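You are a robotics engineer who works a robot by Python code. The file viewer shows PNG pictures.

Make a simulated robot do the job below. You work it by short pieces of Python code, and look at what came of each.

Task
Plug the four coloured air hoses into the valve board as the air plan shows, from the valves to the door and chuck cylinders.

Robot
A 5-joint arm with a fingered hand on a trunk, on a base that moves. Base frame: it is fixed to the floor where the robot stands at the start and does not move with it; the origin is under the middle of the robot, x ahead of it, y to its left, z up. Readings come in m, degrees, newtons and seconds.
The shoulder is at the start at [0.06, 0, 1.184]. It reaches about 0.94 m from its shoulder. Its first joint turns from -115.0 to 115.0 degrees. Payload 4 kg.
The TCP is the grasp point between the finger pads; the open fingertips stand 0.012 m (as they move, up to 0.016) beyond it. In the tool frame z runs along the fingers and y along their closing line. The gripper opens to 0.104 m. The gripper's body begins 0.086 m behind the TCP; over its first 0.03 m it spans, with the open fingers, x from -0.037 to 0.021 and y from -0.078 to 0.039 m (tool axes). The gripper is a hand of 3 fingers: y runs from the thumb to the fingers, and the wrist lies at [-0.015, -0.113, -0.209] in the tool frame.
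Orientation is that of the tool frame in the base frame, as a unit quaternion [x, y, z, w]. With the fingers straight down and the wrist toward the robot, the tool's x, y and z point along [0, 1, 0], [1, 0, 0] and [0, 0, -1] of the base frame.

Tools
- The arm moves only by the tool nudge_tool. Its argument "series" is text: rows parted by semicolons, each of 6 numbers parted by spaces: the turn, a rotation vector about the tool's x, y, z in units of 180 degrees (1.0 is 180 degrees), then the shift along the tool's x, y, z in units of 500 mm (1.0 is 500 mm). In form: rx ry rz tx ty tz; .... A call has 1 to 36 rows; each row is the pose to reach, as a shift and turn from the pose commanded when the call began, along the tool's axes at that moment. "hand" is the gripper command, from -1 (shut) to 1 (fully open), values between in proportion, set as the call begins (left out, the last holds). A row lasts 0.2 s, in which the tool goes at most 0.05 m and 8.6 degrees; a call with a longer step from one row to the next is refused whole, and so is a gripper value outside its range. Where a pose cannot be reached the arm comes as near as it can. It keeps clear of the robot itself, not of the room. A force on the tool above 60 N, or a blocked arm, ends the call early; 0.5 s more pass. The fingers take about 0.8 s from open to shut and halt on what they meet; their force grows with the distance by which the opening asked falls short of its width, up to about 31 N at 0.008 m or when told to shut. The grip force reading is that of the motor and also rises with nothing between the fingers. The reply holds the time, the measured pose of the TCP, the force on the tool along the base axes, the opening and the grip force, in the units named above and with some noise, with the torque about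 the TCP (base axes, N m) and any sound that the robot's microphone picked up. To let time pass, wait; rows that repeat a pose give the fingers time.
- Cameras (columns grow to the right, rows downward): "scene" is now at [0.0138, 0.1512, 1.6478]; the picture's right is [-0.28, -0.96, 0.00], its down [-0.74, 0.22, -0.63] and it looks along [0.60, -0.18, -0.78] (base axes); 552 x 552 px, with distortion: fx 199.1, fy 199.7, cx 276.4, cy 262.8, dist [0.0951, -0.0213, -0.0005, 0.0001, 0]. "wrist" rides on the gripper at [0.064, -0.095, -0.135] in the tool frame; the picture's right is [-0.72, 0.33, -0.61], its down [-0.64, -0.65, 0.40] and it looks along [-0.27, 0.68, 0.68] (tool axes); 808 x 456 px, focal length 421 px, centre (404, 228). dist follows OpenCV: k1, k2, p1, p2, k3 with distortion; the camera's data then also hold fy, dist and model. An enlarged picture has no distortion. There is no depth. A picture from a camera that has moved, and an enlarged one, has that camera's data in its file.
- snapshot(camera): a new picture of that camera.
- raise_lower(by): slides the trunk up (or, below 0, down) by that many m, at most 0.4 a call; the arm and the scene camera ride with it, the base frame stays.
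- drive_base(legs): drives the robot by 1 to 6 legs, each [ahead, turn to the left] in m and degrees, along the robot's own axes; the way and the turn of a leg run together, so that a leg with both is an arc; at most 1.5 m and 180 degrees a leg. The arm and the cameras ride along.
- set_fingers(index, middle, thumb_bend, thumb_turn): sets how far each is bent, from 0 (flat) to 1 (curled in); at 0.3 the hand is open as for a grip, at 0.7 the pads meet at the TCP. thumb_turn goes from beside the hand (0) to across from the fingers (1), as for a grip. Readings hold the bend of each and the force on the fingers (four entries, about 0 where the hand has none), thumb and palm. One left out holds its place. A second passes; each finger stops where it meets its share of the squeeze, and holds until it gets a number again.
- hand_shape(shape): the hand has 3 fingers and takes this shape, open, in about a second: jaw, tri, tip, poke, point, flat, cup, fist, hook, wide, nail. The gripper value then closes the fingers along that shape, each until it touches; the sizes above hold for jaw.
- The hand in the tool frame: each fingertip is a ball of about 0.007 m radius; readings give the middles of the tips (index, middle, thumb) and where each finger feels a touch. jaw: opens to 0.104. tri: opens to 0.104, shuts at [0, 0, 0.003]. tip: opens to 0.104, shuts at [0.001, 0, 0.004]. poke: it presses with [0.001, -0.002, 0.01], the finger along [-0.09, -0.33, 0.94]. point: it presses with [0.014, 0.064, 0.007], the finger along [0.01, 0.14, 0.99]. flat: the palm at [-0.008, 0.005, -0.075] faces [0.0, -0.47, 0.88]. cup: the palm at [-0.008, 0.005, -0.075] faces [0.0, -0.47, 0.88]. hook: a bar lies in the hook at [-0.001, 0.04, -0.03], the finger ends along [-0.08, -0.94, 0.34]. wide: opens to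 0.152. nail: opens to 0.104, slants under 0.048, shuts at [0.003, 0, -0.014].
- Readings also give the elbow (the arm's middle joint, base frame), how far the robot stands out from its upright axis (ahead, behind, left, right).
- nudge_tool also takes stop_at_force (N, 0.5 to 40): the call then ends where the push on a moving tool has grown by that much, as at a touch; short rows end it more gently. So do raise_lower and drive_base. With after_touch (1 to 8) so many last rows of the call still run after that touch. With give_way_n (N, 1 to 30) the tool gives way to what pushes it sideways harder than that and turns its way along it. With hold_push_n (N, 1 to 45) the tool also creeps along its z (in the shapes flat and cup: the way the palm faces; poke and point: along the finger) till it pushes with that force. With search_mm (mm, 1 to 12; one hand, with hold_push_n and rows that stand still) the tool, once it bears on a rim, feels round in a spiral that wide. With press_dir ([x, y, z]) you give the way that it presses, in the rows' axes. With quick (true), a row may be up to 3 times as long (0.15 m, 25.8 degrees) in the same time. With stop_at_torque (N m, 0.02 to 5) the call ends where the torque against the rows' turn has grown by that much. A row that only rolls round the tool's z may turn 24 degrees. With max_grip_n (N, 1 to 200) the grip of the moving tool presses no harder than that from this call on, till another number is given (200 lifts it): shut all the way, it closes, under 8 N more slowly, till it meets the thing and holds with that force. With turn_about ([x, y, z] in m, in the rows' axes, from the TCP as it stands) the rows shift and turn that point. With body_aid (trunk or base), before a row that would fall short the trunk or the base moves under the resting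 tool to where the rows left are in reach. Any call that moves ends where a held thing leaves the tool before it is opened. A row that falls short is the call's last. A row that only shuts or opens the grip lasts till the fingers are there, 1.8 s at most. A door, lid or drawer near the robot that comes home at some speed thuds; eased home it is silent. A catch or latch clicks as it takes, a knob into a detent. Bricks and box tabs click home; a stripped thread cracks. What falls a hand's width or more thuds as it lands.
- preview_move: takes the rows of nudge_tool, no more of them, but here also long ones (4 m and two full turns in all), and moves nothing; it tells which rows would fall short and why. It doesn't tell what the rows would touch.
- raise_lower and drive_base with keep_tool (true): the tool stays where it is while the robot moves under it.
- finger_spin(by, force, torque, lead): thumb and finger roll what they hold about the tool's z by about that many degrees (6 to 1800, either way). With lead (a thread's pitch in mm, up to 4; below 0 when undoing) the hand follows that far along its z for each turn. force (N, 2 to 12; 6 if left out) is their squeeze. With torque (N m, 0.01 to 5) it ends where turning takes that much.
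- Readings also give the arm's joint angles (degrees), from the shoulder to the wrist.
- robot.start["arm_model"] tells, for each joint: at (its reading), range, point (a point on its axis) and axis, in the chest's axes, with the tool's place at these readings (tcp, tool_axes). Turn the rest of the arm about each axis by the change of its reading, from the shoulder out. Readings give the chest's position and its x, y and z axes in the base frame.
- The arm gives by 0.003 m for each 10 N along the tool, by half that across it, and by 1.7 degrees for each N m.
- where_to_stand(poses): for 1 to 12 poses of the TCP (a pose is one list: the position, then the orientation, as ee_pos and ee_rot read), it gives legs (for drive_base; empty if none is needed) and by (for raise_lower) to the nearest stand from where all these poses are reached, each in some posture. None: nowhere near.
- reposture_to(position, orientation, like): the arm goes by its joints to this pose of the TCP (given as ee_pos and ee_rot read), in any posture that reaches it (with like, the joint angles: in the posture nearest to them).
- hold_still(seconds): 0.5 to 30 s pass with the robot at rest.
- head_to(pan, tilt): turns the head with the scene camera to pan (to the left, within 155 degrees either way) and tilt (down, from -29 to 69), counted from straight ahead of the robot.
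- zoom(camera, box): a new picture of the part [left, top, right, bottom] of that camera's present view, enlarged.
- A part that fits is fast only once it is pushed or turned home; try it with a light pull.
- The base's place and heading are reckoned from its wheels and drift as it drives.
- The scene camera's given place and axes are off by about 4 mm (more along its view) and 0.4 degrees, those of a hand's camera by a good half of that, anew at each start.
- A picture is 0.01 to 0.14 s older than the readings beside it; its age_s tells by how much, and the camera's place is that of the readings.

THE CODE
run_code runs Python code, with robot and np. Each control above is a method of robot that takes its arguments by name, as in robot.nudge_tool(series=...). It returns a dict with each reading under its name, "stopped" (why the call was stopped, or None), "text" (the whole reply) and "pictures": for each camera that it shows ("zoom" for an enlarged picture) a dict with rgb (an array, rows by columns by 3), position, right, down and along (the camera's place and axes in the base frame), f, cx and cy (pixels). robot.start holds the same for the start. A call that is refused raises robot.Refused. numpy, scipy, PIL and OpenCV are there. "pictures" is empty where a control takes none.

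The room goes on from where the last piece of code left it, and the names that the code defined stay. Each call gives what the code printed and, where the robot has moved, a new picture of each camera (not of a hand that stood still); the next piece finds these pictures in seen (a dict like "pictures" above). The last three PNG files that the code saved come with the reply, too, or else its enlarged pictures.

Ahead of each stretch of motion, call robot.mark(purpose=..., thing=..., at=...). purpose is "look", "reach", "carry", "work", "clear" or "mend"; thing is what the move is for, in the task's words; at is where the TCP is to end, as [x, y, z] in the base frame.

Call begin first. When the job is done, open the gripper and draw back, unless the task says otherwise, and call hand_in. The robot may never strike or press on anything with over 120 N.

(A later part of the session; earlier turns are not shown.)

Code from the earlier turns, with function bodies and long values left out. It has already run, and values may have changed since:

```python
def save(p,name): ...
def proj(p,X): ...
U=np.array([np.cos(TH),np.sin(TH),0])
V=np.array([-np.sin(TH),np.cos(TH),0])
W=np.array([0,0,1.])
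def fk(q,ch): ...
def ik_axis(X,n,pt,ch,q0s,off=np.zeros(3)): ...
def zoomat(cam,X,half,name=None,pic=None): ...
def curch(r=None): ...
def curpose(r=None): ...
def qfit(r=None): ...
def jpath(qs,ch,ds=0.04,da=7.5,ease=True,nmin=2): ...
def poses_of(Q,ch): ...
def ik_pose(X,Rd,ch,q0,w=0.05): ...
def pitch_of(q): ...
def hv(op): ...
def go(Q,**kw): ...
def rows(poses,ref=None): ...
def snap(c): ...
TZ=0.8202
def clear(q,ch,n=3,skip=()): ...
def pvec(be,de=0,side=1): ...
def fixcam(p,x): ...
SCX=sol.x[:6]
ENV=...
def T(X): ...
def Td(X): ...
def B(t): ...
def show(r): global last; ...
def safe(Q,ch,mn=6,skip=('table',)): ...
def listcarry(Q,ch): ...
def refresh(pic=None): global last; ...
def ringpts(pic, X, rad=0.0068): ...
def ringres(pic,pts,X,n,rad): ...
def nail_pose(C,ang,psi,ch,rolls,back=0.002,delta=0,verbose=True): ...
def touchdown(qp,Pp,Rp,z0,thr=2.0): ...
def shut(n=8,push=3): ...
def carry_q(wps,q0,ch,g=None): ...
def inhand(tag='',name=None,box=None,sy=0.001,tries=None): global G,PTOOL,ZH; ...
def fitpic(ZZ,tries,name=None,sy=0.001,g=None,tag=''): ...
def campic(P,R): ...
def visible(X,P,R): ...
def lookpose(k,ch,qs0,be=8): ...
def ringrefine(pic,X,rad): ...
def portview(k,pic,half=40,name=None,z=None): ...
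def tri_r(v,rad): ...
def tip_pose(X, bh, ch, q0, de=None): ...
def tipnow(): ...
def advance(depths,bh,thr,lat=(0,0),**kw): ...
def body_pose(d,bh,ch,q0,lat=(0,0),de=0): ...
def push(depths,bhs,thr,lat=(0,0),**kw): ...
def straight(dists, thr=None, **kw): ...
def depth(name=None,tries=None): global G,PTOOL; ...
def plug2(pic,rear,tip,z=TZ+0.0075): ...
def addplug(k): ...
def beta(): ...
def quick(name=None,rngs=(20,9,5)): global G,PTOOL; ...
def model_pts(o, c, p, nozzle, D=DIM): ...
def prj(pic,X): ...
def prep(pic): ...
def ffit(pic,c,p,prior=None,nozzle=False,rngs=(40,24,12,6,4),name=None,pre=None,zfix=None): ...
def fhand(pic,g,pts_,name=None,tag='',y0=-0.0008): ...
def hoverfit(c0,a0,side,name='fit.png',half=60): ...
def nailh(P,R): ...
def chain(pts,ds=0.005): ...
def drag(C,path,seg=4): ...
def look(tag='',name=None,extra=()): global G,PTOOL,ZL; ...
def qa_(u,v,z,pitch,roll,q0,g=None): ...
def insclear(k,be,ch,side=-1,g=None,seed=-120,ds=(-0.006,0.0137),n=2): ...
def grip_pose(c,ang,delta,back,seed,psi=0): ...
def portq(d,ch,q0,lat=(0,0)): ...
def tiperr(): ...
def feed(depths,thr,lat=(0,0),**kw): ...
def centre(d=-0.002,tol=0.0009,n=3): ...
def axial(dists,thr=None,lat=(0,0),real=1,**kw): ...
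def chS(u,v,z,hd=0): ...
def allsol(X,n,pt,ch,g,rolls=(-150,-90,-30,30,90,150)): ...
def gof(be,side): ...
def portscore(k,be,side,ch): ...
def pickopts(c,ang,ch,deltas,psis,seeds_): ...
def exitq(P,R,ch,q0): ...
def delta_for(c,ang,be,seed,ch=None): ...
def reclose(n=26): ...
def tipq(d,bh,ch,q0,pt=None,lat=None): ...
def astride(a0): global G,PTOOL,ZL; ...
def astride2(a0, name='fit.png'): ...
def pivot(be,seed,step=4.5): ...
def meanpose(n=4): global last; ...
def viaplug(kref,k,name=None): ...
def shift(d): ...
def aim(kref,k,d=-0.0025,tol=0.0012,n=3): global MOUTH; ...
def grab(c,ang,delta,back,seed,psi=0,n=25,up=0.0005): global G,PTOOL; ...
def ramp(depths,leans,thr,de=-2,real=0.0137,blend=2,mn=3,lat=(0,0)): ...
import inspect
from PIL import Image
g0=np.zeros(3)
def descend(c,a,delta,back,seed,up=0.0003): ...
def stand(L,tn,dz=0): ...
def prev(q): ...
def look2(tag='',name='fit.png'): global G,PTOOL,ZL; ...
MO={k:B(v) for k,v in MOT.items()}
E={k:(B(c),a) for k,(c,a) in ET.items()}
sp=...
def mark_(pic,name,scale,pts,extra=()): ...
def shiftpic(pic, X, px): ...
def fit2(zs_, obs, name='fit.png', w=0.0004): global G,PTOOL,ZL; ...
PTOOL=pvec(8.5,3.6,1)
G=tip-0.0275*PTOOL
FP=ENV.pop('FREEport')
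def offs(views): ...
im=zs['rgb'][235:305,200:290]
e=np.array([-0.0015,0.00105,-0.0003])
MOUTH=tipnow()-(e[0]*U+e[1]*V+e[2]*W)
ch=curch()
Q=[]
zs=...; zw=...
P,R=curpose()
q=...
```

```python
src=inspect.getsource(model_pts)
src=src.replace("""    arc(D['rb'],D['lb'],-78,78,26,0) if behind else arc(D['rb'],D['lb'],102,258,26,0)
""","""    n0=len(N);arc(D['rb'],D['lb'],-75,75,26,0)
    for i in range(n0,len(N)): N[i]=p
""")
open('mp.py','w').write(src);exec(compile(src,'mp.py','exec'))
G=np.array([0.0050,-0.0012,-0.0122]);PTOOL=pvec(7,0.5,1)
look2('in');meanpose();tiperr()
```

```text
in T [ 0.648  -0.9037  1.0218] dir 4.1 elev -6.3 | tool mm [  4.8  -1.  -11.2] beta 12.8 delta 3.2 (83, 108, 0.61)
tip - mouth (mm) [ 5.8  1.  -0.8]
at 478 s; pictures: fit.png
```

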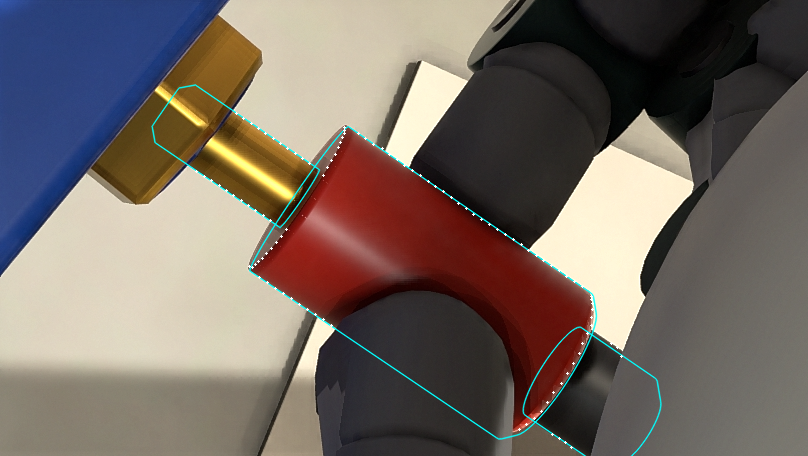

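```python
r=ramp([0.0065,0.0075,0.0085,0.0097],[7,8.5,9.5,10],6,de=0.5,blend=3,mn=8,lat=(0.0003,0))
look2('ramped');meanpose();tiperr()
```

```text
rows 4 least clearance (16, 'palm', 'plan') at row 1
t 479.5 stop: None | TCP(T) [ 0.6483 -0.9002  1.0092] F(T) [-4.1 -0.4 -0.6] meanF None q [17.7 61.8 71.4 34.3 46.9] open 0.0079 grip 25.4 ff [22.6, 0.1, 0.0, 0.1, 21.5, 0.0] bend [0.75, 1.0, 0.5, 1.0] tips [[0.0042, 0.0093, -0.0135], [-0.0087, -0.0024, -0.0586], [0.0018, -0.0135, -0.0151]]
   EXTRA: {'touch': [[0.0011, 0.0043, -0.0103], None, [0.0016, -0.0083, -0.0138]]}
ramped T [ 0.6508 -0.9033  1.0202] dir 1.6 elev -2.0 | tool mm [  4.3  -1.  -11.1] beta 12.7 delta 0.2 (76, 100, 0.6)
tip - mouth (mm) [ 8.8  0.2 -0.3]
at 480 s; pictures: scene, wrist, fit.png
```

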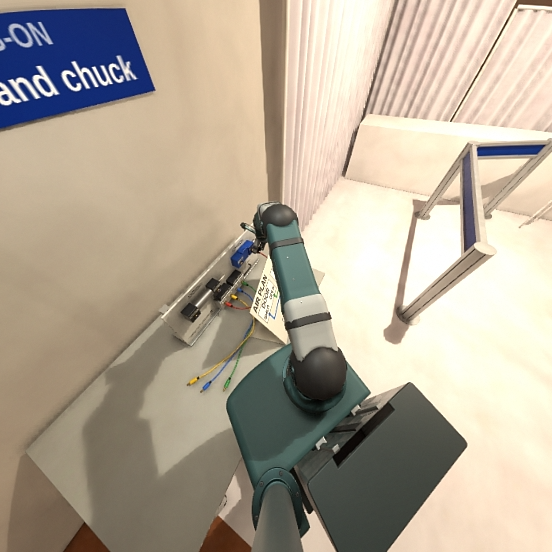

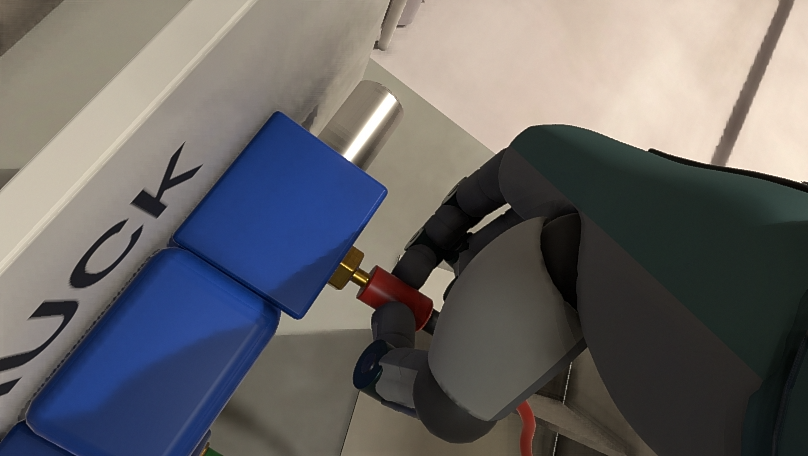

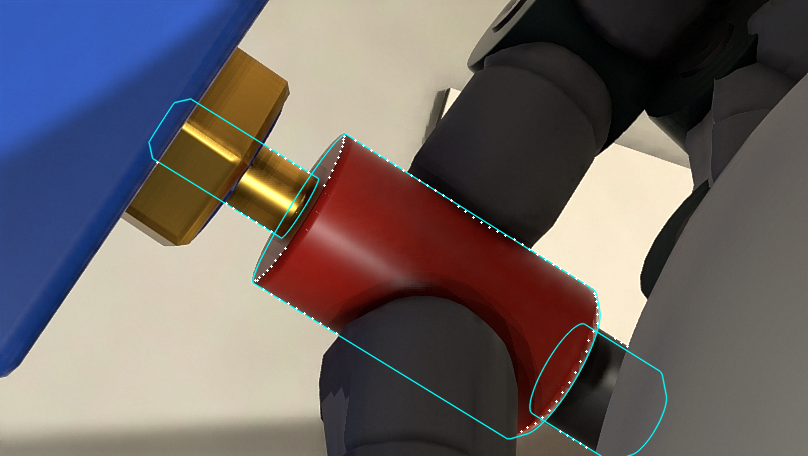

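```python
def push(dists,kv,kz,thr,real=0.006):
    P,R=meanpose();ch=curch();q=qfit();Q=[]
    for d in dists: q=ik_axis(P+R@G+d*(U+kv*V+kz*W),R@PTOOL,PTOOL,ch,[q],off=G)[0];Q.append(q)
    chk=[q for q,d in zip(Q,dists) if d<=real]
    if chk and not safe(chk,ch,3): return None
    return go(np.array(Q),**({'stop_at_force':thr} if thr else {}))
r=push(np.arange(0.002,0.0121,0.002),0.14,-0.03,18)
look2('pushed');meanpose();tiperr()
```

```text
rows 3 least clearance (18, 'palm', 'plan') at row 0
t 481.1 stop: None | TCP(T) [ 0.6571 -0.8987  1.0085] F(T) [-13.5  -1.1   1. ] meanF None q [17.  62.8 69.7 35.2 48. ] open 0.0084 grip 24.8 ff [22.5, 0.1, 0.1, 0.1, 21.7, 0.0] bend [0.75, 1.0, 0.5, 1.0] tips [[0.0039, 0.0086, -0.015], [-0.0087, -0.0024, -0.0586], [0.0018, -0.0135, -0.0151]]
   EXTRA: {'touch': [[0.0016, 0.0054, -0.0118], None, [0.001, -0.0088, -0.0139]], 'heard': 'snap'}
pushed T [ 0.6621 -0.9008  1.0191] dir -1.4 elev -8.1 | tool mm [  6.4  -0.8 -10.7] beta 17.0 delta 5.5 (57, 75, 0.48)
tip - mouth (mm) [19.8  1.2 -4.3]
at 481 s; pictures: scene, wrist, fit.png
```

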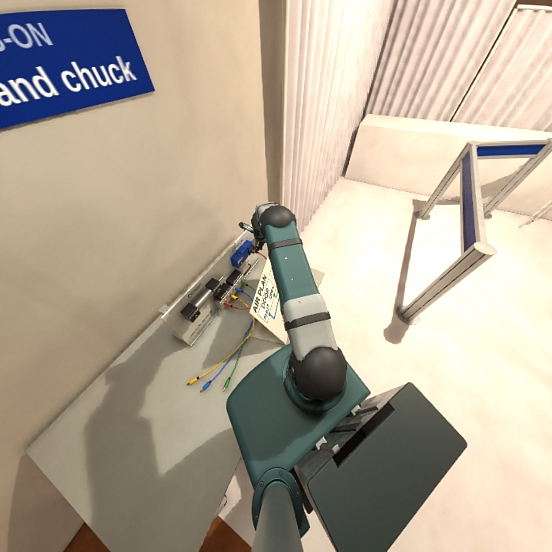

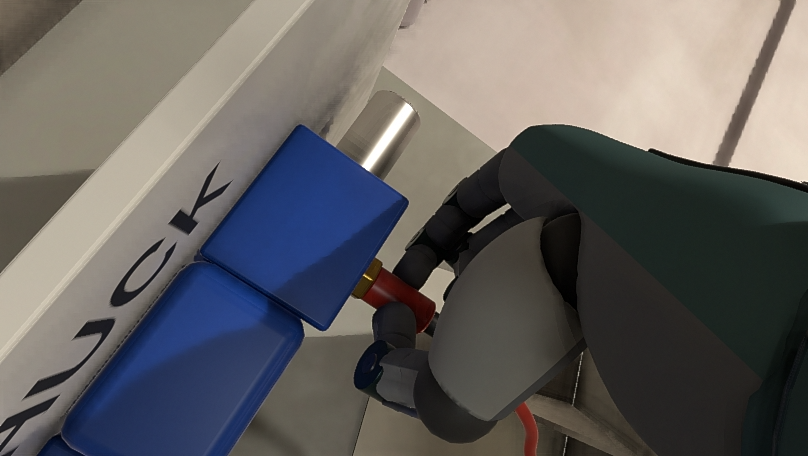

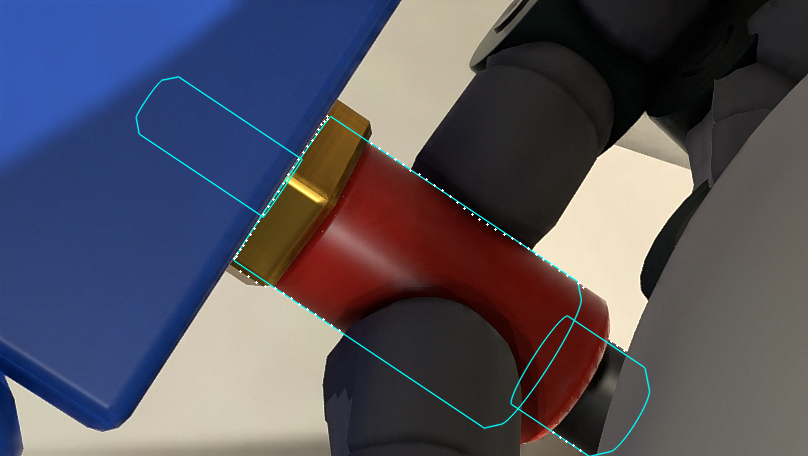

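```python
G=np.array([0.003,-0.001,-0.0115]);PTOOL=pvec(11,0,1)
robot.mark(purpose='work',thing='light pull on the red plug in FREE',at=(curpose()[0]-0.004*U).tolist())
r=push([-0.004,-0.008,-0.0105,-0.0105,-0.0105],0.1,-0.03,None,real=-1)
zw=zoomat('wrist',MOUTH-0.010*U,80,'z2.png',refresh())
```

```text
t 482.2 stop: None | TCP(T) [ 0.6545 -0.8991  1.009 ] F(T) [5.3 1.4 0.4] meanF [ 4.31  0.76 -0.77] q [17.5 62.  71.  34.4 47.1] open 0.0083 grip 25.1 ff [22.0, 0.0, 0.0, 0.0, 22.5, 0.0] bend [0.75, 1.0, 0.5, 1.0] tips [[0.0039, 0.0086, -0.015], [-0.0087, -0.0024, -0.0586], [0.0036, -0.0139, -0.0151]]
   EXTRA: {'touch': [[0.0028, 0.0044, -0.0117], None, [0.0041, -0.0095, -0.0139]]}
at 482 s; pictures: scene, wrist, z2.png
```

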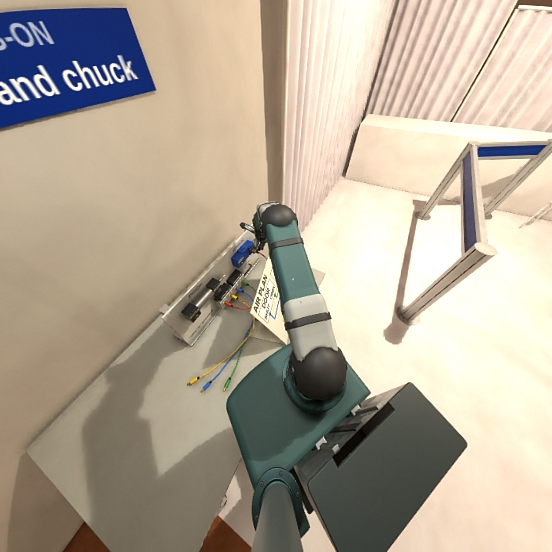

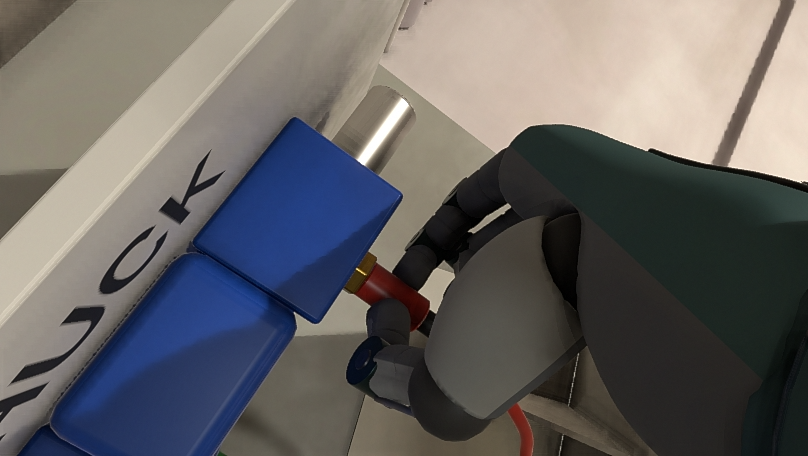

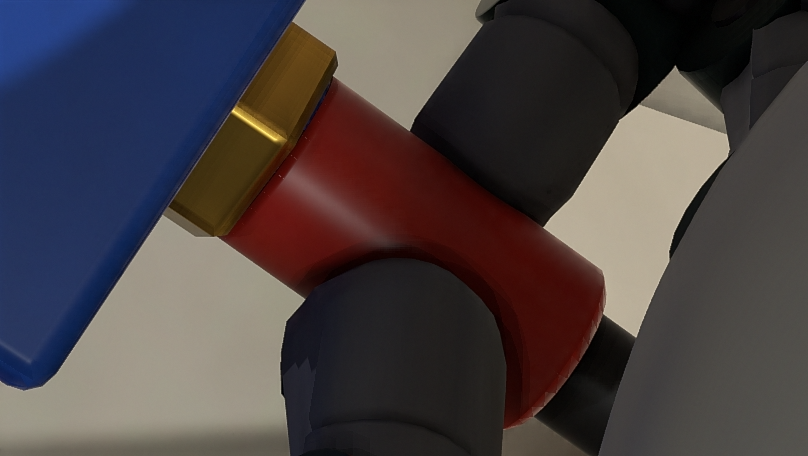

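```python
ENV['FREEport']=FP;addplug('FREE')
ch=curch();CP=ENV.pop('CLAMPport');print([(be,)+portscore('CLAMP',be,1,ch) for be in (5,12,20,26,32)]);ENV['CLAMPport']=CP
sp=fixcam(snap('scene'),SCX);zv=fixcam(zoomat('scene',B([0.54,-0.37,0.83]),38,None,sp),SCX);save(zv,'z.png')
for de in (6,12): grip_pose(*E['yellow'],de,0.002,40)
```

```text
[(5, 10, 'palm/CLAMPb', 84, 52), (12, 17, 'palm/CLAMPb', 77, 55), (20, 18, 'palm/plan', 68, 59), (26, 12, 'palm/plan', 62, 62), (32, 7, 'palm/plan', 55, 64)]
nail q [-45.   84.8 114.8 -69.1  50. ] err 0.0000 beta 35.6 side 1.0 wrist [ 0.445 -0.383  0.976] [(90, 'fingers', 'foot'), (96, 'palm', 'foot'), (101, 'fingers', 'bfoot')]
nail q [-45.1  81.6 115.4 -62.2  41.4] err 0.0000 beta 27.9 side 1.0 wrist [ 0.46  -0.379  0.992] [(92, 'fingers', 'foot'), (94, 'palm', 'foot'), (102, 'fingers', 'bfoot')]
at 482 s; pictures: z.png
```

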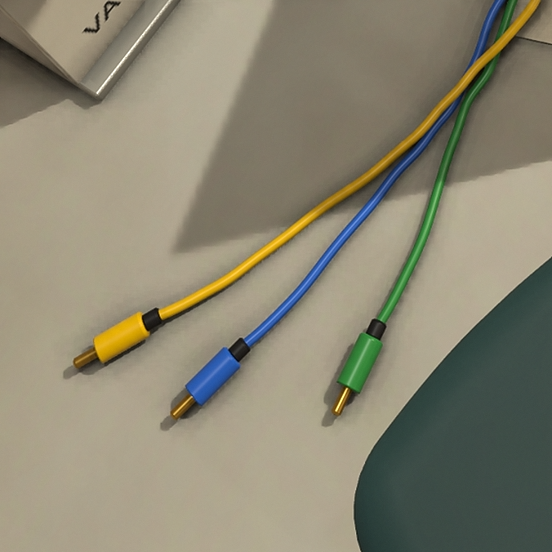

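```python
c,a_,L=plug2(zv,(160,316),(75,365));print(T(c),a_,L);E['yellow']=(c,a_)
for k,a,b in [('blue',(245,343),(172,418)),('green',(379,321),(337,415))]:
    c,a_,L=plug2(zv,a,b);E[k]=(c,a_);print(k,T(c).round(3),round(a_),round(L,4))
P,R=meanpose();ch=curch();q0=qfit();c,a=E['yellow']
qp,Pg,Rp=grip_pose(c,a,8,0.002,40);qh=ik_pose(Pg+[0,0,0.03],Rp,ch,qp);print(clear(qp,ch,4))
q1=ik_pose(P+0.010*W,R,ch,q0);q2=ik_pose(P+0.032*W+0.002*V-0.003*U,R,ch,q1)
q3=qa_(0.628,-0.80,1.065,76,46,q2,g=g0);q4=qa_(0.60,-0.60,1.06,68,44,q3,g=g0);q5=qa_(0.598,-0.42,0.96,55,45,q4,g=g0)
Q=np.vstack([q0,jpath([q0,q1,q2,q3,q4,q5,qh],ch,ds=0.04,da=7)])
for q in Q: print(q.round(0),T(fk(q,ch)[0]).round(3),clear(q,ch,2,skip=('plugFREE',)))
```

```text
[ 0.5996 -0.3057  0.8277] 58.38190926506059 0.049201994647877355
blue [ 0.541 -0.315  0.828] 76 0.0497
green [ 0.471 -0.36   0.828] 98 0.0496
nail q [-45.2  85.4 114.5 -70.3  51.4] err 0.0000 beta 37.0 side 1.0 wrist [ 0.443 -0.383  0.973] [(91, 'fingers', 'foot'), (97, 'palm', 'foot'), (102, 'fingers', 'bfoot')]
[(3, 'fingers', 'table'), (30, 'palm', 'table'), (60, 'ring', 'table'), (83, 'block', 'table')]
[17. 62. 71. 34. 47.] [ 0.654 -0.897  1.01 ] [(12, 'fingers', 'FREEport'), (20, 'fingers', 'CLAMPblk')]
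[17. 60. 72. 35. 47.] [ 0.654 -0.897  1.026] [(13, 'fingers', 'FREEport'), (21, 'fingers', 'CLAMPblk')]
[17. 55. 76. 36. 47.] [ 0.649 -0.889  1.053] [(25, 'fingers', 'CLAMPblk'), (27, 'palm', 'plan')]
[16. 50. 85. 32. 47.] [ 0.641 -0.856  1.065] [(34, 'fingers', 'CLAMPblk'), (34, 'palm', 'plan')]
[14. 45. 94. 27. 46.] [ 0.632 -0.817  1.065] [(38, 'palm', 'plan'), (41, 'fingers', 'CLAMPblk')]
[ 11.  41. 102.  22.  46.] [ 0.624 -0.779  1.065] [(43, 'palm', 'plan'), (47, 'fingers', 'CLAMPblk')]
[  9.  38. 109.  18.  45.] [ 0.615 -0.74   1.064] [(47, 'palm', 'plan'), (54, 'fingers', 'CLAMPblk')]
[  6.  35. 116.  14.  45.] [ 0.605 -0.701  1.063] [(50, 'palm', 'plan'), (62, 'fingers', 'plan')]
[  2.  32. 122.   9.  44.] [ 0.596 -0.663  1.062] [(55, 'palm', 'plan'), (66, 'fingers', 'plan')]
[ -2.  30. 128.   3.  44.] [ 0.593 -0.623  1.06 ] [(65, 'palm', 'plan'), (69, 'fingers', 'OPENblk')]
[ -7.  30. 131.  -5.  44.] [ 0.606 -0.588  1.059] [(53, 'fingers', 'OPENblk'), (57, 'fingers', 'OPENport')]
[-12.  32. 133. -13.  44.] [ 0.616 -0.552  1.045] [(38, 'fingers', 'OPENblk'), (46, 'fingers', 'barrel')]
[-16.  36. 135. -20.  44.] [ 0.618 -0.517  1.026] [(37, 'fingers', 'barrel'), (45, 'fingers', 'OPENblk')]
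[-21.  40. 136. -27.  44.] [ 0.615 -0.484  1.004] [(34, 'fingers', 'SHUTport'), (37, 'fingers', 'SHUTblk')]
[-25.  45. 137. -35.  45.] [ 0.608 -0.452  0.982] [(28, 'fingers', 'SHUTport'), (35, 'palm', 'SHUTport')]
[-29.  50. 137. -42.  45.] [ 0.598 -0.42   0.96 ] [(42, 'fingers', 'SHUTport'), (43, 'palm', 'SHUTport')]
[-34.  56. 135. -50.  46.] [ 0.594 -0.389  0.937] [(62, 'palm', 'SHUTblk'), (62, 'palm', 'SHUTport')]
[-38.  64. 132. -57.  47.] [ 0.599 -0.36   0.91 ] [(80, 'palm', 'SHUTblk'), (85, 'fingers', 'SHUTblk')]
[-41.  71. 127. -63.  49.] [ 0.603 -0.332  0.882] [(68, 'fingers', 'table'), (88, 'fingers', 'board')]
[-44.  77. 122. -68.  51.] [ 0.603 -0.312  0.86 ] [(45, 'fingers', 'table'), (74, 'palm', 'table')]
[-45.  80. 120. -70.  51.] [ 0.601 -0.303  0.847] [(33, 'fingers', 'table'), (60, 'palm', 'table')]
at 482 s; pictures: none, as the robot has not moved
```

```python
qp,Pg,Rp=grip_pose(c,a,9,0.002,40) if False else grip_pose(*E['yellow'],9,0.002,40);qh=ik_pose(Pg+[0,0,0.03],Rp,ch,qp)
q4=qa_(0.592,-0.60,1.06,68,44,q3,g=g0);q5=qa_(0.580,-0.42,0.965,55,45,q4,g=g0)
Q=np.vstack([q0,jpath([q0,q1,q2,q3,q4,q5,qh],ch,ds=0.04,da=7)])
if safe(Q[3:],ch,15,skip=('table','plugFREE')):
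    robot.mark(purpose='clear',thing='let go of the red plug in FREE',at=fk(q2,ch)[0].tolist())
    r=go(Q[:3],hand=hv(0.022))
    robot.mark(purpose='reach',thing='free end of the yellow hose',at=Pg.tolist())
    r=go(Q[3:])
    cy_,ay_=hoverfit(*E['yellow'],1)
```

```text
nail q [-45.3  84.7 114.7 -68.9  49.9] err 0.0000 beta 35.5 side 1.0 wrist [ 0.446 -0.382  0.976] [(91, 'fingers', 'foot'), (96, 'palm', 'foot'), (102, 'fingers', 'bfoot')]
rows 18 least clearance (34, 'fingers', 'CLAMPblk') at row 0
t 484.3 stop: None | TCP(T) [ 0.643  -0.8915  1.0532] F(T) [-0.  -0.1 -0.4] meanF None q [17.6 55.2 76.5 35.5 46.7] open 0.022 grip 0.1 ff [0.0, 0.1, 0.0, 0.0, 0.0, 0.0] bend [0.72, 0.93, 0.5, 1.0] tips [[0.0022, 0.0176, -0.0135], [-0.0081, -0.0041, -0.0485], [0.0023, -0.0193, -0.014]]
t 488.4 stop: None | TCP(T) [ 0.6023 -0.3038  0.8469] F(T) [-1.  -0.7  0.2] meanF None q [-45.   79.4 119.8 -68.5  49.4] open 0.022 grip 0.0 ff [0.0, 0.0, 0.0, 0.0, 0.0, 0.0] bend [0.72, 0.93, 0.5, 1.0] tips [[0.0022, 0.0176, -0.0135], [-0.0081, -0.0041, -0.0485], [0.0023, -0.0193, -0.014]]
plug [ 0.6048 -0.306   0.828 ] dir 58.1 (99, 108, 0.47)
at 488 s; pictures: scene, wrist, fit.png
```

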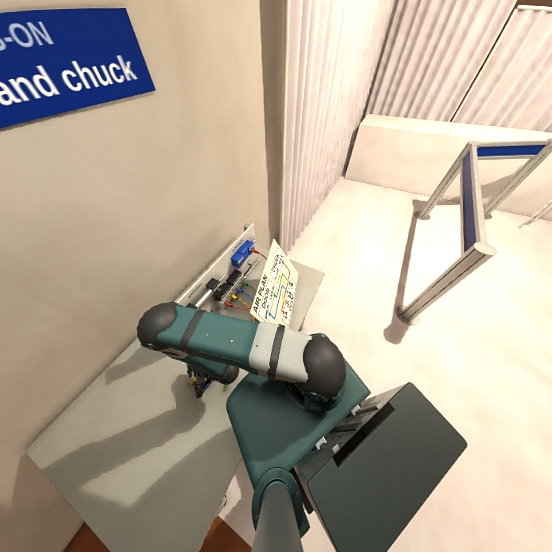

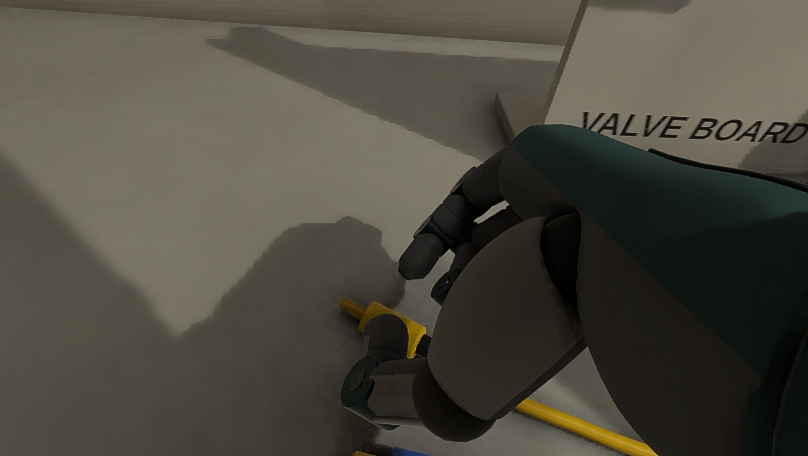

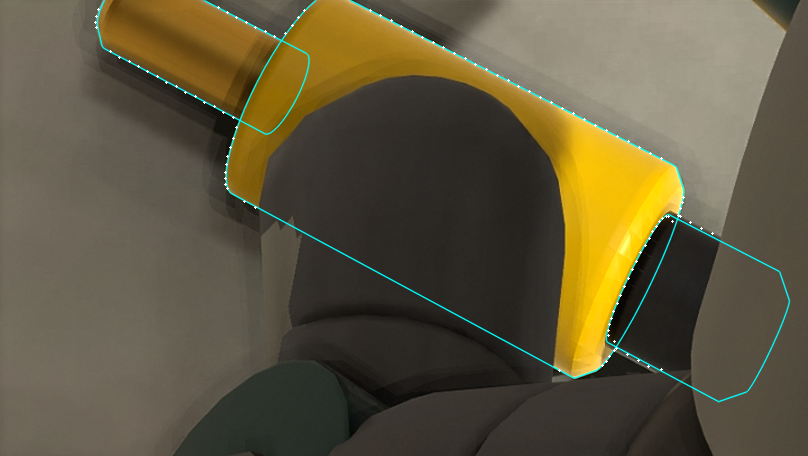

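```python
r=descend(cy_,ay_,10,0.002,40,up=0.0005)
```

```text
nail q [-45.2  84.2 113.9 -66.9  48.6] err 0.0000 beta 34.3 side 1.0 wrist [ 0.453 -0.381  0.979] [(87, 'fingers', 'foot'), (91, 'palm', 'foot'), (98, 'fingers', 'bfoot')]
rows 5 least clearance (87, 'fingers', 'foot') at row 3
t 490.1 stop: None | TCP(T) [ 0.6067 -0.3061  0.817 ] F(T) [ 0.8  0.9 -0.2] meanF None q [-44.8  83.7 114.6 -67.   48.5] open 0.022 grip 0.1 ff [0.1, 0.0, 0.1, 0.1, 0.1, 0.0] bend [0.72, 0.93, 0.5, 1.0] tips [[0.0022, 0.0176, -0.0135], [-0.0081, -0.0041, -0.0485], [0.0023, -0.0193, -0.014]]
pinch - axis [-0.7 -0.7  1. ]
astride T [ 0.6036 -0.3063  0.8281] dir 58.2 elev -0.7 | tool mm [  3.9  -1.1 -10.7] beta 34.9 delta 9.5 (137, 147, 0.34)
pinch above axis (mm) 1.0
axis at the pads: y -1.3 z -11.3, s -1.2
at 490 s; pictures: scene, wrist, fit.png
```

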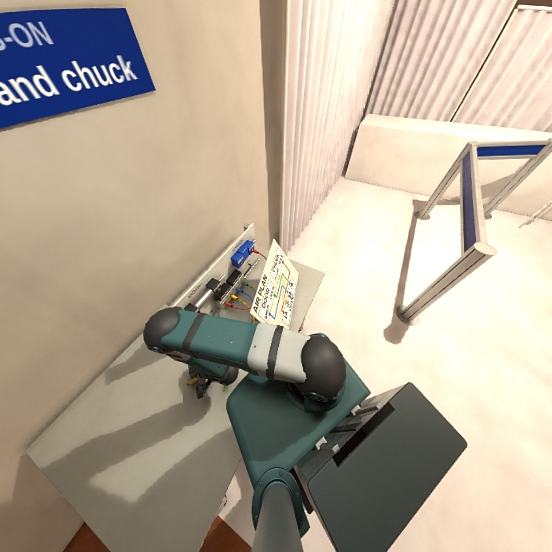

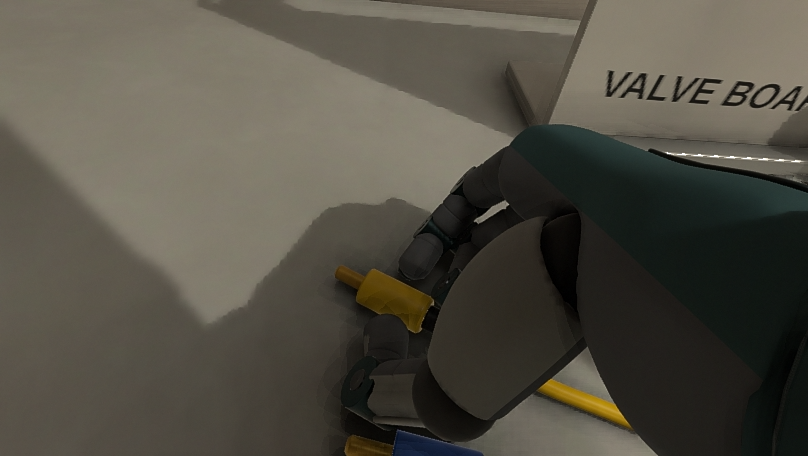

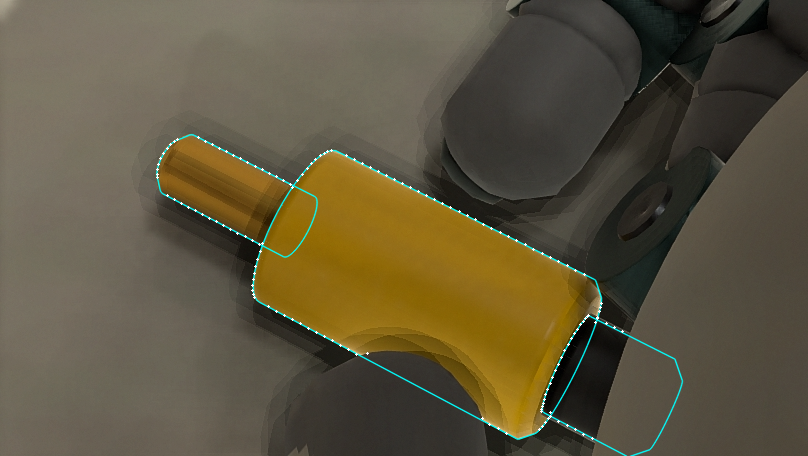

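```python
P,R=meanpose();ch=curch();q=ik_pose(P-0.0012*W,R,ch,qfit());r=go(np.array([q,q]));astride2(ay_)
s=(0.003-G[0])/PTOOL[0];zp=(G+s*PTOOL)[2]
if zp<-0.0116 and r['ft_force'][2]<4:
    r=robot.nudge_tool(series='0 0 0 0 0 0; 0 0 0 0 0 0',hand=-1,max_grip_n=25);show(r);G[1]=-0.001;look2('gripped')
```

```text
t 491.0 stop: None | TCP(T) [ 0.6053 -0.3048  0.8152] F(T) [-0.2 -1.2 -0.3] meanF None q [-44.8  83.9 114.4 -66.9  48.5] open 0.0215 grip 0.1 ff [0.0, 0.3, 0.1, 0.0, 0.0, 0.0] bend [0.72, 0.93, 0.5, 1.0] tips [[0.0022, 0.0176, -0.0135], [-0.0092, -0.0041, -0.046], [0.0023, -0.0193, -0.014]]
   EXTRA: {'touch': [None, [-0.0115, -0.0018, -0.0265], None]}
astride T [ 0.6022 -0.3053  0.828 ] dir 57.8 elev -0.8 | tool mm [  4.5  -2.3 -11.9] beta 35.0 delta 10.0 (139, 146, 0.42)
pinch above axis (mm) -0.5
axis at the pads: y -2.6 z -12.9, s -1.8
t 492.5 stop: None | TCP(T) [ 0.6054 -0.3049  0.8153] F(T) [-0.3 -0.7  0.2] meanF [0.15 0.21 0.49] q [-44.8  83.9 114.4 -66.9  48.5] open 0.0091 grip 11.1 ff [13.3, 0.0, 0.0, 0.0, 13.2, 0.1] bend [0.74, 0.98, 0.5, 1.0] tips [[0.003, 0.011, -0.0133], [-0.0093, -0.004, -0.0538], [0.0016, -0.0136, -0.0156]]
   EXTRA: {'touch': [[0.004, 0.0069, -0.0125], None, [0.0021, -0.0079, -0.0153]]}
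gripped T [ 0.604  -0.3066  0.8286] dir 63.2 elev 3.0 | tool mm [  4.4  -0.2 -12.6] beta 31.2 delta 4.6 (127, 138, 0.36)
at 493 s; pictures: scene, wrist, fit.png
```

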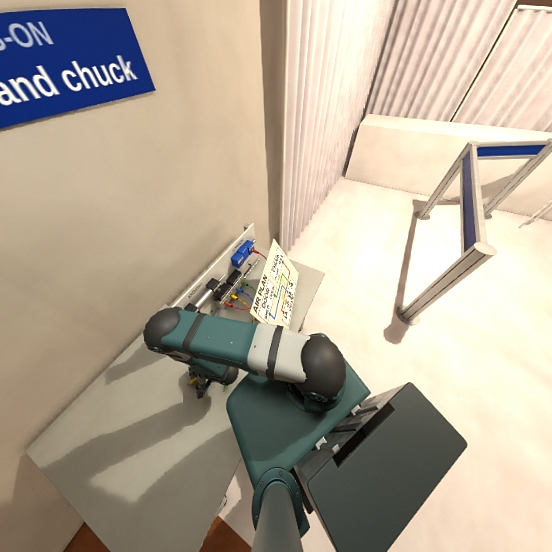

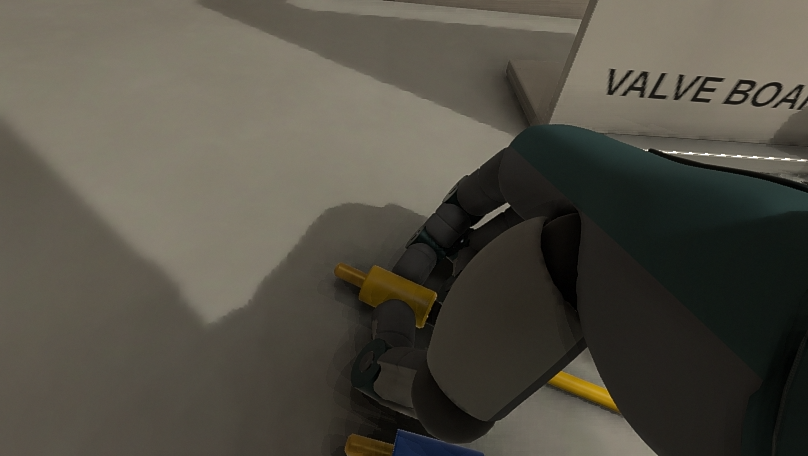

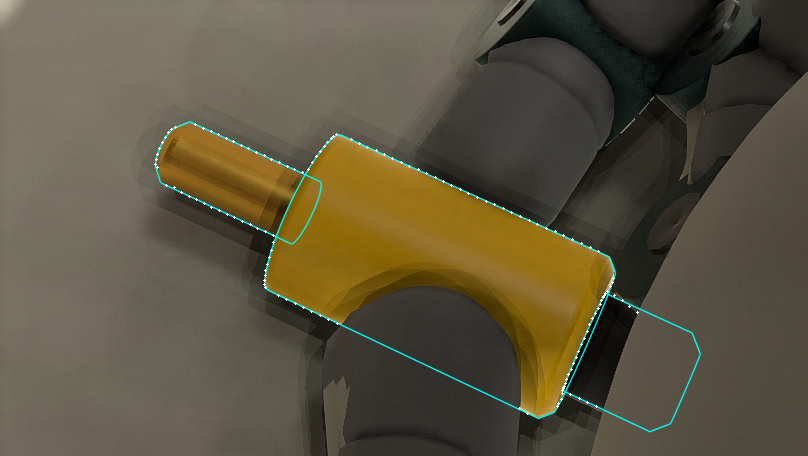

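```python
robot.mark(purpose='mend',thing='free end of the yellow hose: turn it on the table and grip again after a weak squeeze',at=B([0.582,-0.297,TZ-0.005]).tolist())
P,R=meanpose();ch=curch();q0=qfit()
cn=B([0.581,-0.2965,TZ+0.0075]);qp,Pg,Rp=grip_pose(cn,69,5,0.002,40);qe=ik_pose(Pg-0.0003*W,Rp,ch,qp)
qm=ik_pose((P+Pg)/2+0.002*W,fk((q0+qe)/2,ch)[1],ch,(q0+qe)/2)
Q=np.vstack([jpath([q0,qm,qe],ch,ds=0.009,da=4),qe]);listcarry(Q[-1:],ch)
r=go(Q);r=robot.nudge_tool(series='0 0 0 0 0 0; 0 0 0 0 0 0',hand=hv(0.021));show(r);astride2(68)
```

```text
nail q [-47.4  82.8 116.8 -65.5  43.1] err 0.0000 beta 29.4 side 1.0 wrist [ 0.442 -0.374  0.989] [(112, 'fingers', 'foot'), (113, 'palm', 'foot'), (123, 'fingers', 'bfoot')]
[-47.  83. 117. -66.  43.] plug [ 0.581 -0.297  0.829] dir 69 el -2 tip u 0.591 [(3, 'fingers', 'table'), (36, 'palm', 'table')]
t 494.2 stop: None | TCP(T) [ 0.5842 -0.2955  0.8167] F(T) [-0.1  0.7  0.3] meanF None q [-47.1  82.4 117.2 -65.5  42.8] open 0.0092 grip 11.8 ff [9.9, 0.0, 0.1, 0.0, 10.6, 0.1] bend [0.74, 1.0, 0.5, 1.0] tips [[0.0039, 0.011, -0.0142], [-0.0098, -0.0027, -0.058], [0.0033, -0.013, -0.0158]]
   EXTRA: {'touch': [[0.0045, 0.0067, -0.012], None, [0.0017, -0.0082, -0.0156]]}
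t 495.9 stop: None | TCP(T) [ 0.5841 -0.2955  0.8167] F(T) [ 0.4 -0.1 -0.8] meanF [0.18 0.09 0.09] q [-47.1  82.4 117.2 -65.5  42.8] open 0.0206 grip 0.0 ff [0.0, 0.0, 0.0, 0.0, 0.0, 0.0] bend [0.72, 0.93, 0.5, 1.0] tips [[0.004, 0.0167, -0.013], [-0.0091, -0.0042, -0.0464], [0.0022, -0.0181, -0.015]]
astride T [ 0.5804 -0.2948  0.8281] dir 68.0 elev -0.4 | tool mm [  4.5  -1.3 -11. ] beta 29.6 delta 5.8 (136, 145, 0.36)
pinch above axis (mm) 0.6
axis at the pads: y -1.5 z -11.9, s -1.8
at 496 s; pictures: scene, wrist, fit.png
```

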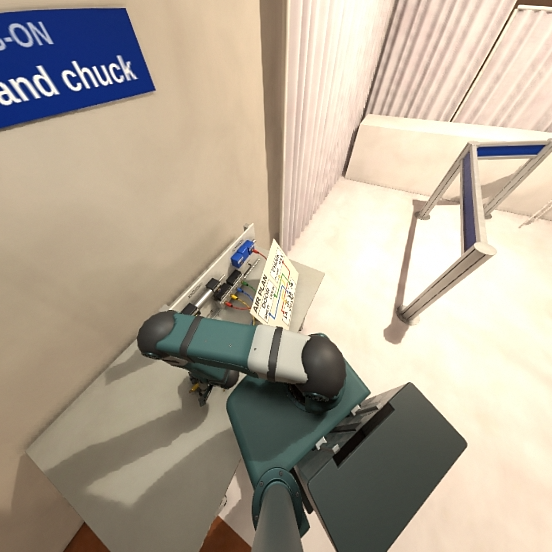

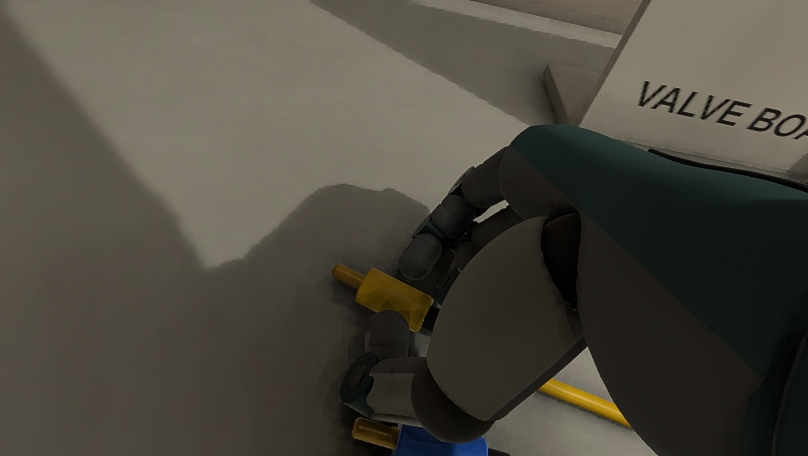

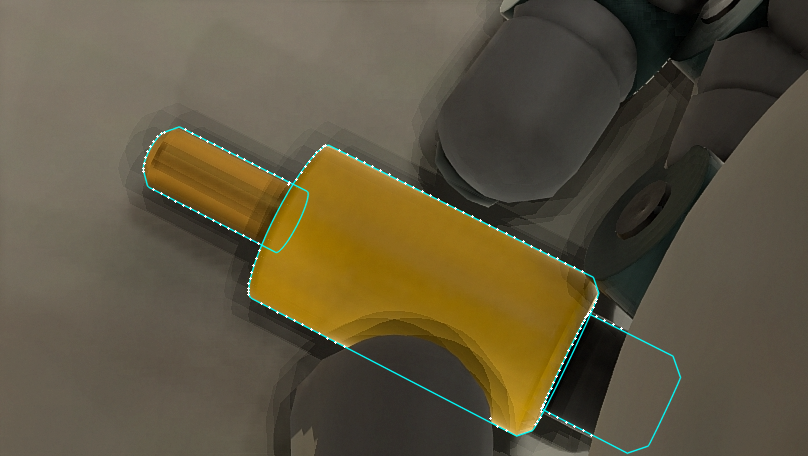

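```python
r=robot.nudge_tool(series='0 0 0 0 0 0; 0 0 0 0 0 0',hand=-1,max_grip_n=25);show(r);G[1]=-0.001;look2('gripped')
```

```text
t 497.1 stop: None | TCP(T) [ 0.5842 -0.2956  0.8166] F(T) [ 0.4 -0.3 -0.2] meanF [-0.08  0.06 -0.14] q [-47.   82.4 117.2 -65.5  42.8] open 0.009 grip 25.5 ff [20.1, 0.1, 0.0, 0.1, 19.9, 0.0] bend [0.74, 0.97, 0.5, 1.0] tips [[0.0037, 0.0109, -0.0132], [-0.0082, -0.0044, -0.0529], [0.0029, -0.0138, -0.0159]]
   EXTRA: {'touch': [[0.0053, 0.0063, -0.0096], None, [0.0043, -0.0088, -0.0123]]}
gripped T [ 0.581  -0.2952  0.8302] dir 73.8 elev 1.9 | tool mm [  5.5  -0.7 -12.9] beta 27.3 delta -0.0 (104, 125, 0.63)
at 497 s; pictures: scene, wrist, fit.png
```

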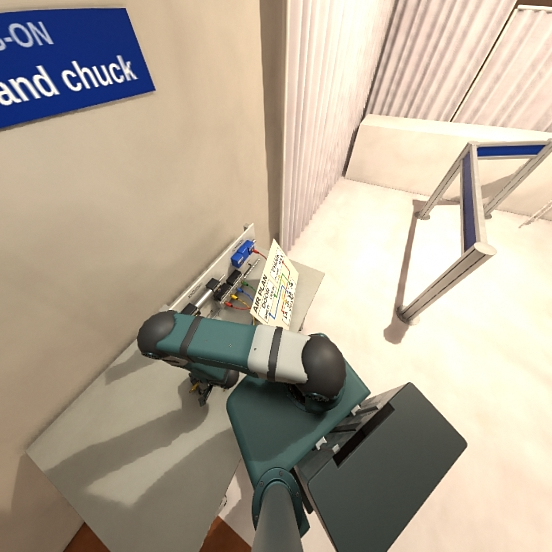

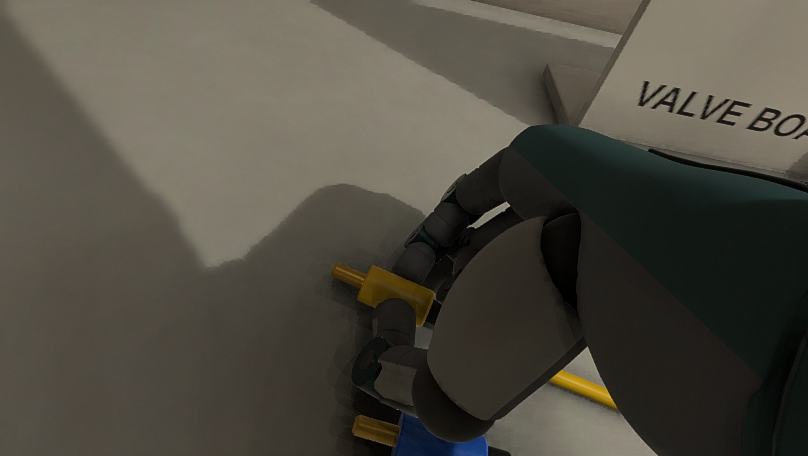

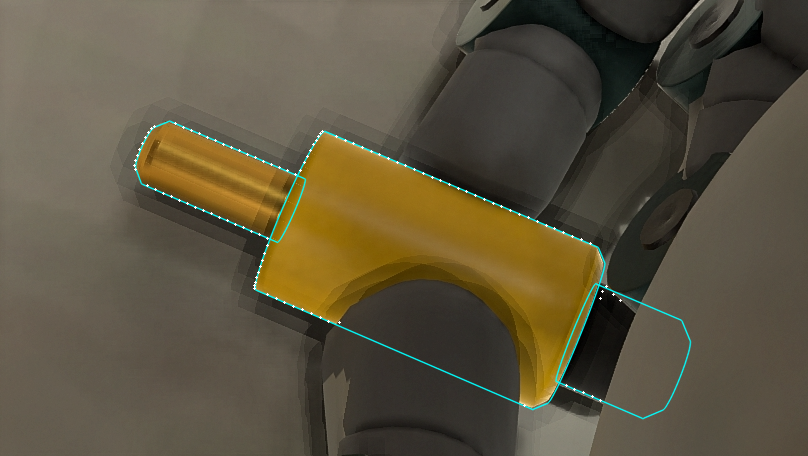

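```python
MOUTH=MO['CLAMP']+(-0.0018*U+0.001*W);LAT=(0,0);P,R=meanpose();ch=curch();q0=qfit();c0=T(P+R@G)
CP=ENV.pop('CLAMPport')
for bh in (20,24,27):
    qe=tipq(-0.005,bh,ch,np.array([10,45,95,10,60.]));print(bh,qe.round(1),'pitch %.0f'%pitch_of(qe),clear(qe,ch,3))
ENV['CLAMPport']=CP
qe=tipq(-0.012,21,ch,np.array([10,45,95,10,60.]),lat=(0.012,0.008))
qa=qa_(c0[0],c0[1]-0.002,TZ+0.025,pitch_of(q0),q0[4],q0);qb=qa_(0.578,-0.318,0.885,48,42,qa)
qc=qa_(0.578,-0.41,1.01,58,40,qb);qd=qa_(0.598,-0.57,1.062,64,42,qc);qf=qa_(0.618,-0.71,1.055,66,50,qd)
Q=jpath([q0,qa,qb,qc,qd,qf,qe],ch,ds=0.03,da=6);listcarry(Q,ch)
```

```text
20 [ 11.9  48.9 103.    6.5  58.1] pitch 68 [(19, 'palm', 'plan'), (32, 'ring', 'plan'), (37, 'fingers', 'plugFREE')]
24 [ 11.8  48.7 106.3  -1.   59.8] pitch 64 [(16, 'palm', 'plan'), (24, 'ring', 'plan'), (38, 'fingers', 'plugFREE')]
27 [ 11.8  48.8 108.6  -6.6  61.1] pitch 61 [(14, 'palm', 'plan'), (18, 'ring', 'plan'), (40, 'fingers', 'plugFREE')]
[-47.  81. 119. -66.  43.] plug [ 0.581 -0.297  0.842] dir 74 el 2 tip u 0.589 [(14, 'fingers', 'table'), (48, 'palm', 'table')]
[-46.  77. 123. -64.  43.] plug [ 0.58  -0.303  0.862] dir 73 el 1 tip u 0.588 [(35, 'fingers', 'table'), (68, 'palm', 'table')]
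[-44.  71. 127. -60.  42.] plug [ 0.578 -0.319  0.886] dir 72 el -1 tip u 0.587 [(58, 'fingers', 'table'), (93, 'palm', 'table')]
[-42.  65. 131. -56.  41.] plug [ 0.581 -0.332  0.911] dir 70 el -2 tip u 0.590 [(83, 'fingers', 'table'), (106, 'fingers', 'board')]
[-40.  59. 134. -52.  41.] plug [ 0.581 -0.346  0.937] dir 69 el -3 tip u 0.591 [(95, 'palm', 'SHUTblk'), (99, 'palm', 'SHUTport')]
[-38.  54. 137. -47.  41.] plug [ 0.58  -0.361  0.961] dir 67 el -4 tip u 0.591 [(85, 'palm', 'SHUTport'), (86, 'palm', 'SHUTblk')]
[-36.  48. 140. -43.  40.] plug [ 0.578 -0.378  0.984] dir 65 el -5 tip u 0.590 [(77, 'fingers', 'SHUTblk'), (78, 'palm', 'SHUTport')]
[-33.  43. 141. -37.  40.] plug [ 0.577 -0.399  1.003] dir 62 el -6 tip u 0.590 [(66, 'fingers', 'SHUTport'), (68, 'fingers', 'SHUTblk')]
[-29.  39. 142. -32.  40.] plug [ 0.581 -0.425  1.017] dir 59 el -7 tip u 0.595 [(53, 'fingers', 'SHUTport'), (61, 'fingers', 'SHUTblk')]
[-25.  37. 141. -28.  40.] plug [ 0.586 -0.451  1.028] dir 55 el -8 tip u 0.602 [(50, 'fingers', 'SHUTport'), (57, 'fingers', 'SHUTblk')]
[-21.  35. 140. -24.  40.] plug [ 0.591 -0.477  1.039] dir 51 el -8 tip u 0.609 [(54, 'fingers', 'SHUTport'), (55, 'fingers', 'SHUTblk')]
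[-18.  33. 139. -20.  41.] plug [ 0.596 -0.505  1.048] dir 47 el -9 tip u 0.614 [(59, 'fingers', 'barrel'), (64, 'fingers', 'SHUTblk')]
[-14.  32. 138. -16.  41.] plug [ 0.598 -0.533  1.056] dir 43 el -9 tip u 0.618 [(59, 'fingers', 'OPENblk'), (62, 'fingers', 'barrel')]
[-10.  31. 136. -13.  42.] plug [ 0.598 -0.561  1.061] dir 39 el -9 tip u 0.620 [(58, 'fingers', 'OPENblk'), (62, 'fingers', 'OPENport')]
[ -6.  31. 134. -10.  43.] plug [ 0.598 -0.59   1.063] dir 35 el -9 tip u 0.621 [(61, 'fingers', 'OPENblk'), (61, 'fingers', 'OPENport')]
[ -3.  32. 131.  -8.  44.] plug [ 0.602 -0.619  1.062] dir 30 el -9 tip u 0.625 [(62, 'fingers', 'OPENblk'), (62, 'fingers', 'OPENport')]
[ -0.  34. 128.  -6.  46.] plug [ 0.607 -0.648  1.061] dir 26 el -9 tip u 0.632 [(61, 'palm', 'plan'), (67, 'fingers', 'OPENblk')]
[  2.  36. 124.  -4.  48.] plug [ 0.613 -0.677  1.058] dir 22 el -8 tip u 0.638 [(54, 'palm', 'plan'), (68, 'ring', 'plan')]
[  5.  37. 121.  -2.  50.] plug [ 0.617 -0.705  1.056] dir 17 el -8 tip u 0.643 [(47, 'palm', 'plan'), (59, 'fingers', 'CLAMPblk')]
[  7.  40. 117.  -0.  52.] plug [ 0.621 -0.734  1.051] dir 13 el -7 tip u 0.648 [(39, 'palm', 'plan'), (51, 'fingers', 'CLAMPport')]
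[  9.  43. 112.   2.  55.] plug [ 0.626 -0.761  1.043] dir 8 el -6 tip u 0.653 [(27, 'palm', 'plan'), (41, 'fingers', 'CLAMPport')]
[ 11.  45. 109.   3.  58.] plug [ 0.629 -0.781  1.035] dir 4 el -6 tip u 0.656 [(19, 'palm', 'plan'), (39, 'fingers', 'CLAMPport')]
[ 11.  46. 107.   4.  59.] plug [ 0.631 -0.792  1.03 ] dir 3 el -6 tip u 0.658 [(15, 'palm', 'plan'), (35, 'ring', 'plan')]
at 497 s; pictures: none, as the robot has not moved
```

```python
qc=qa_(0.588,-0.41,1.005,62,38,qb);qd=qa_(0.60,-0.57,1.055,67,41,qc);qf=qa_(0.620,-0.71,1.05,68,50,qd)
qe=tipq(-0.010,19,ch,np.array([10,45,95,10,60.]),lat=(0.014,0.008))
Q=jpath([q0,qa,qb,qc,qd,qf,qe],ch,ds=0.03,da=6)
t=robot.preview_move(series=rows(poses_of(Q,ch)))['text'].split('\n')[0];print(t)
if safe(Q,ch,14) and t.startswith('every'):
    robot.mark(purpose='carry',thing='free end of the yellow hose to the chuck port CLAMP',at=(MOUTH-0.02*U).tolist())
    r=go(Q[:3]);look2('lifted',None)
    s=(0.003-G[0])/PTOOL[0];zp=(G+s*PTOOL)[2]
    if r['grasp_force']>20 and zp<-0.011:
        r=go(Q[3:]);look2('near CLAMP')
        sp=fixcam(snap('scene'),SCX);zv=fixcam(zoomat('scene',B([0.6,-0.75,1.0]),42,None,sp),SCX);Image.fromarray(zv['rgb']).resize((1104,1104),Image.LANCZOS).save('z.png')
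```

```text
every row is in reach
rows 22 least clearance (20, 'palm', 'plan') at row 21
t 498.5 stop: None | TCP(T) [ 0.5797 -0.3193  0.8719] F(T) [0.1 0.4 0.1] meanF None q [-43.9  70.5 127.4 -59.5  41.4] open 0.0078 grip 25.3 ff [21.4, 0.1, 0.0, 0.1, 21.5, 0.1] bend [0.74, 1.0, 0.5, 1.0] tips [[0.0034, 0.0101, -0.0128], [-0.008, -0.0032, -0.0579], [0.0014, -0.013, -0.0148]]
   EXTRA: {'touch': [[0.0043, 0.0058, -0.0109], None, [0.003, -0.0075, -0.0118]]}
lifted T [ 0.5779 -0.3207  0.8867] dir 69.6 elev -1.4 | tool mm [  4.9  -1.9 -13.7] beta 27.3 delta 2.1 (88, 128, 0.73)
t 499.4 stop: None | TCP(T) [ 0.5817 -0.3269  0.8819] F(T) [-0.3 -0.2  0.3] meanF None q [-43.2  68.4 128.5 -58.1  41.2] open 0.0078 grip 25.3 ff [21.3, 0.0, 0.1, 0.0, 21.5, 0.0] bend [0.74, 1.0, 0.5, 1.0] tips [[0.0034, 0.0101, -0.0128], [-0.008, -0.0032, -0.0579], [0.0014, -0.013, -0.0148]]
   EXTRA: {'touch': [[0.0038, 0.0063, -0.0097], None, [0.0029, -0.008, -0.0122]], 'out of reach, approached as far as the arm can': "row 1 (row 1: the arm can't take that pose from this posture; short by 0.023 m and 1.0 degrees)"}
near CLAMP T [ 0.5825 -0.3241  0.8941] dir 70.0 elev -0.1 | tool mm [  4.3  -0.2 -11.4] beta 25.8 delta 1.0 (97, 112, 0.52)
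at 500 s; pictures: scene, wrist, fit.png, z.png
```

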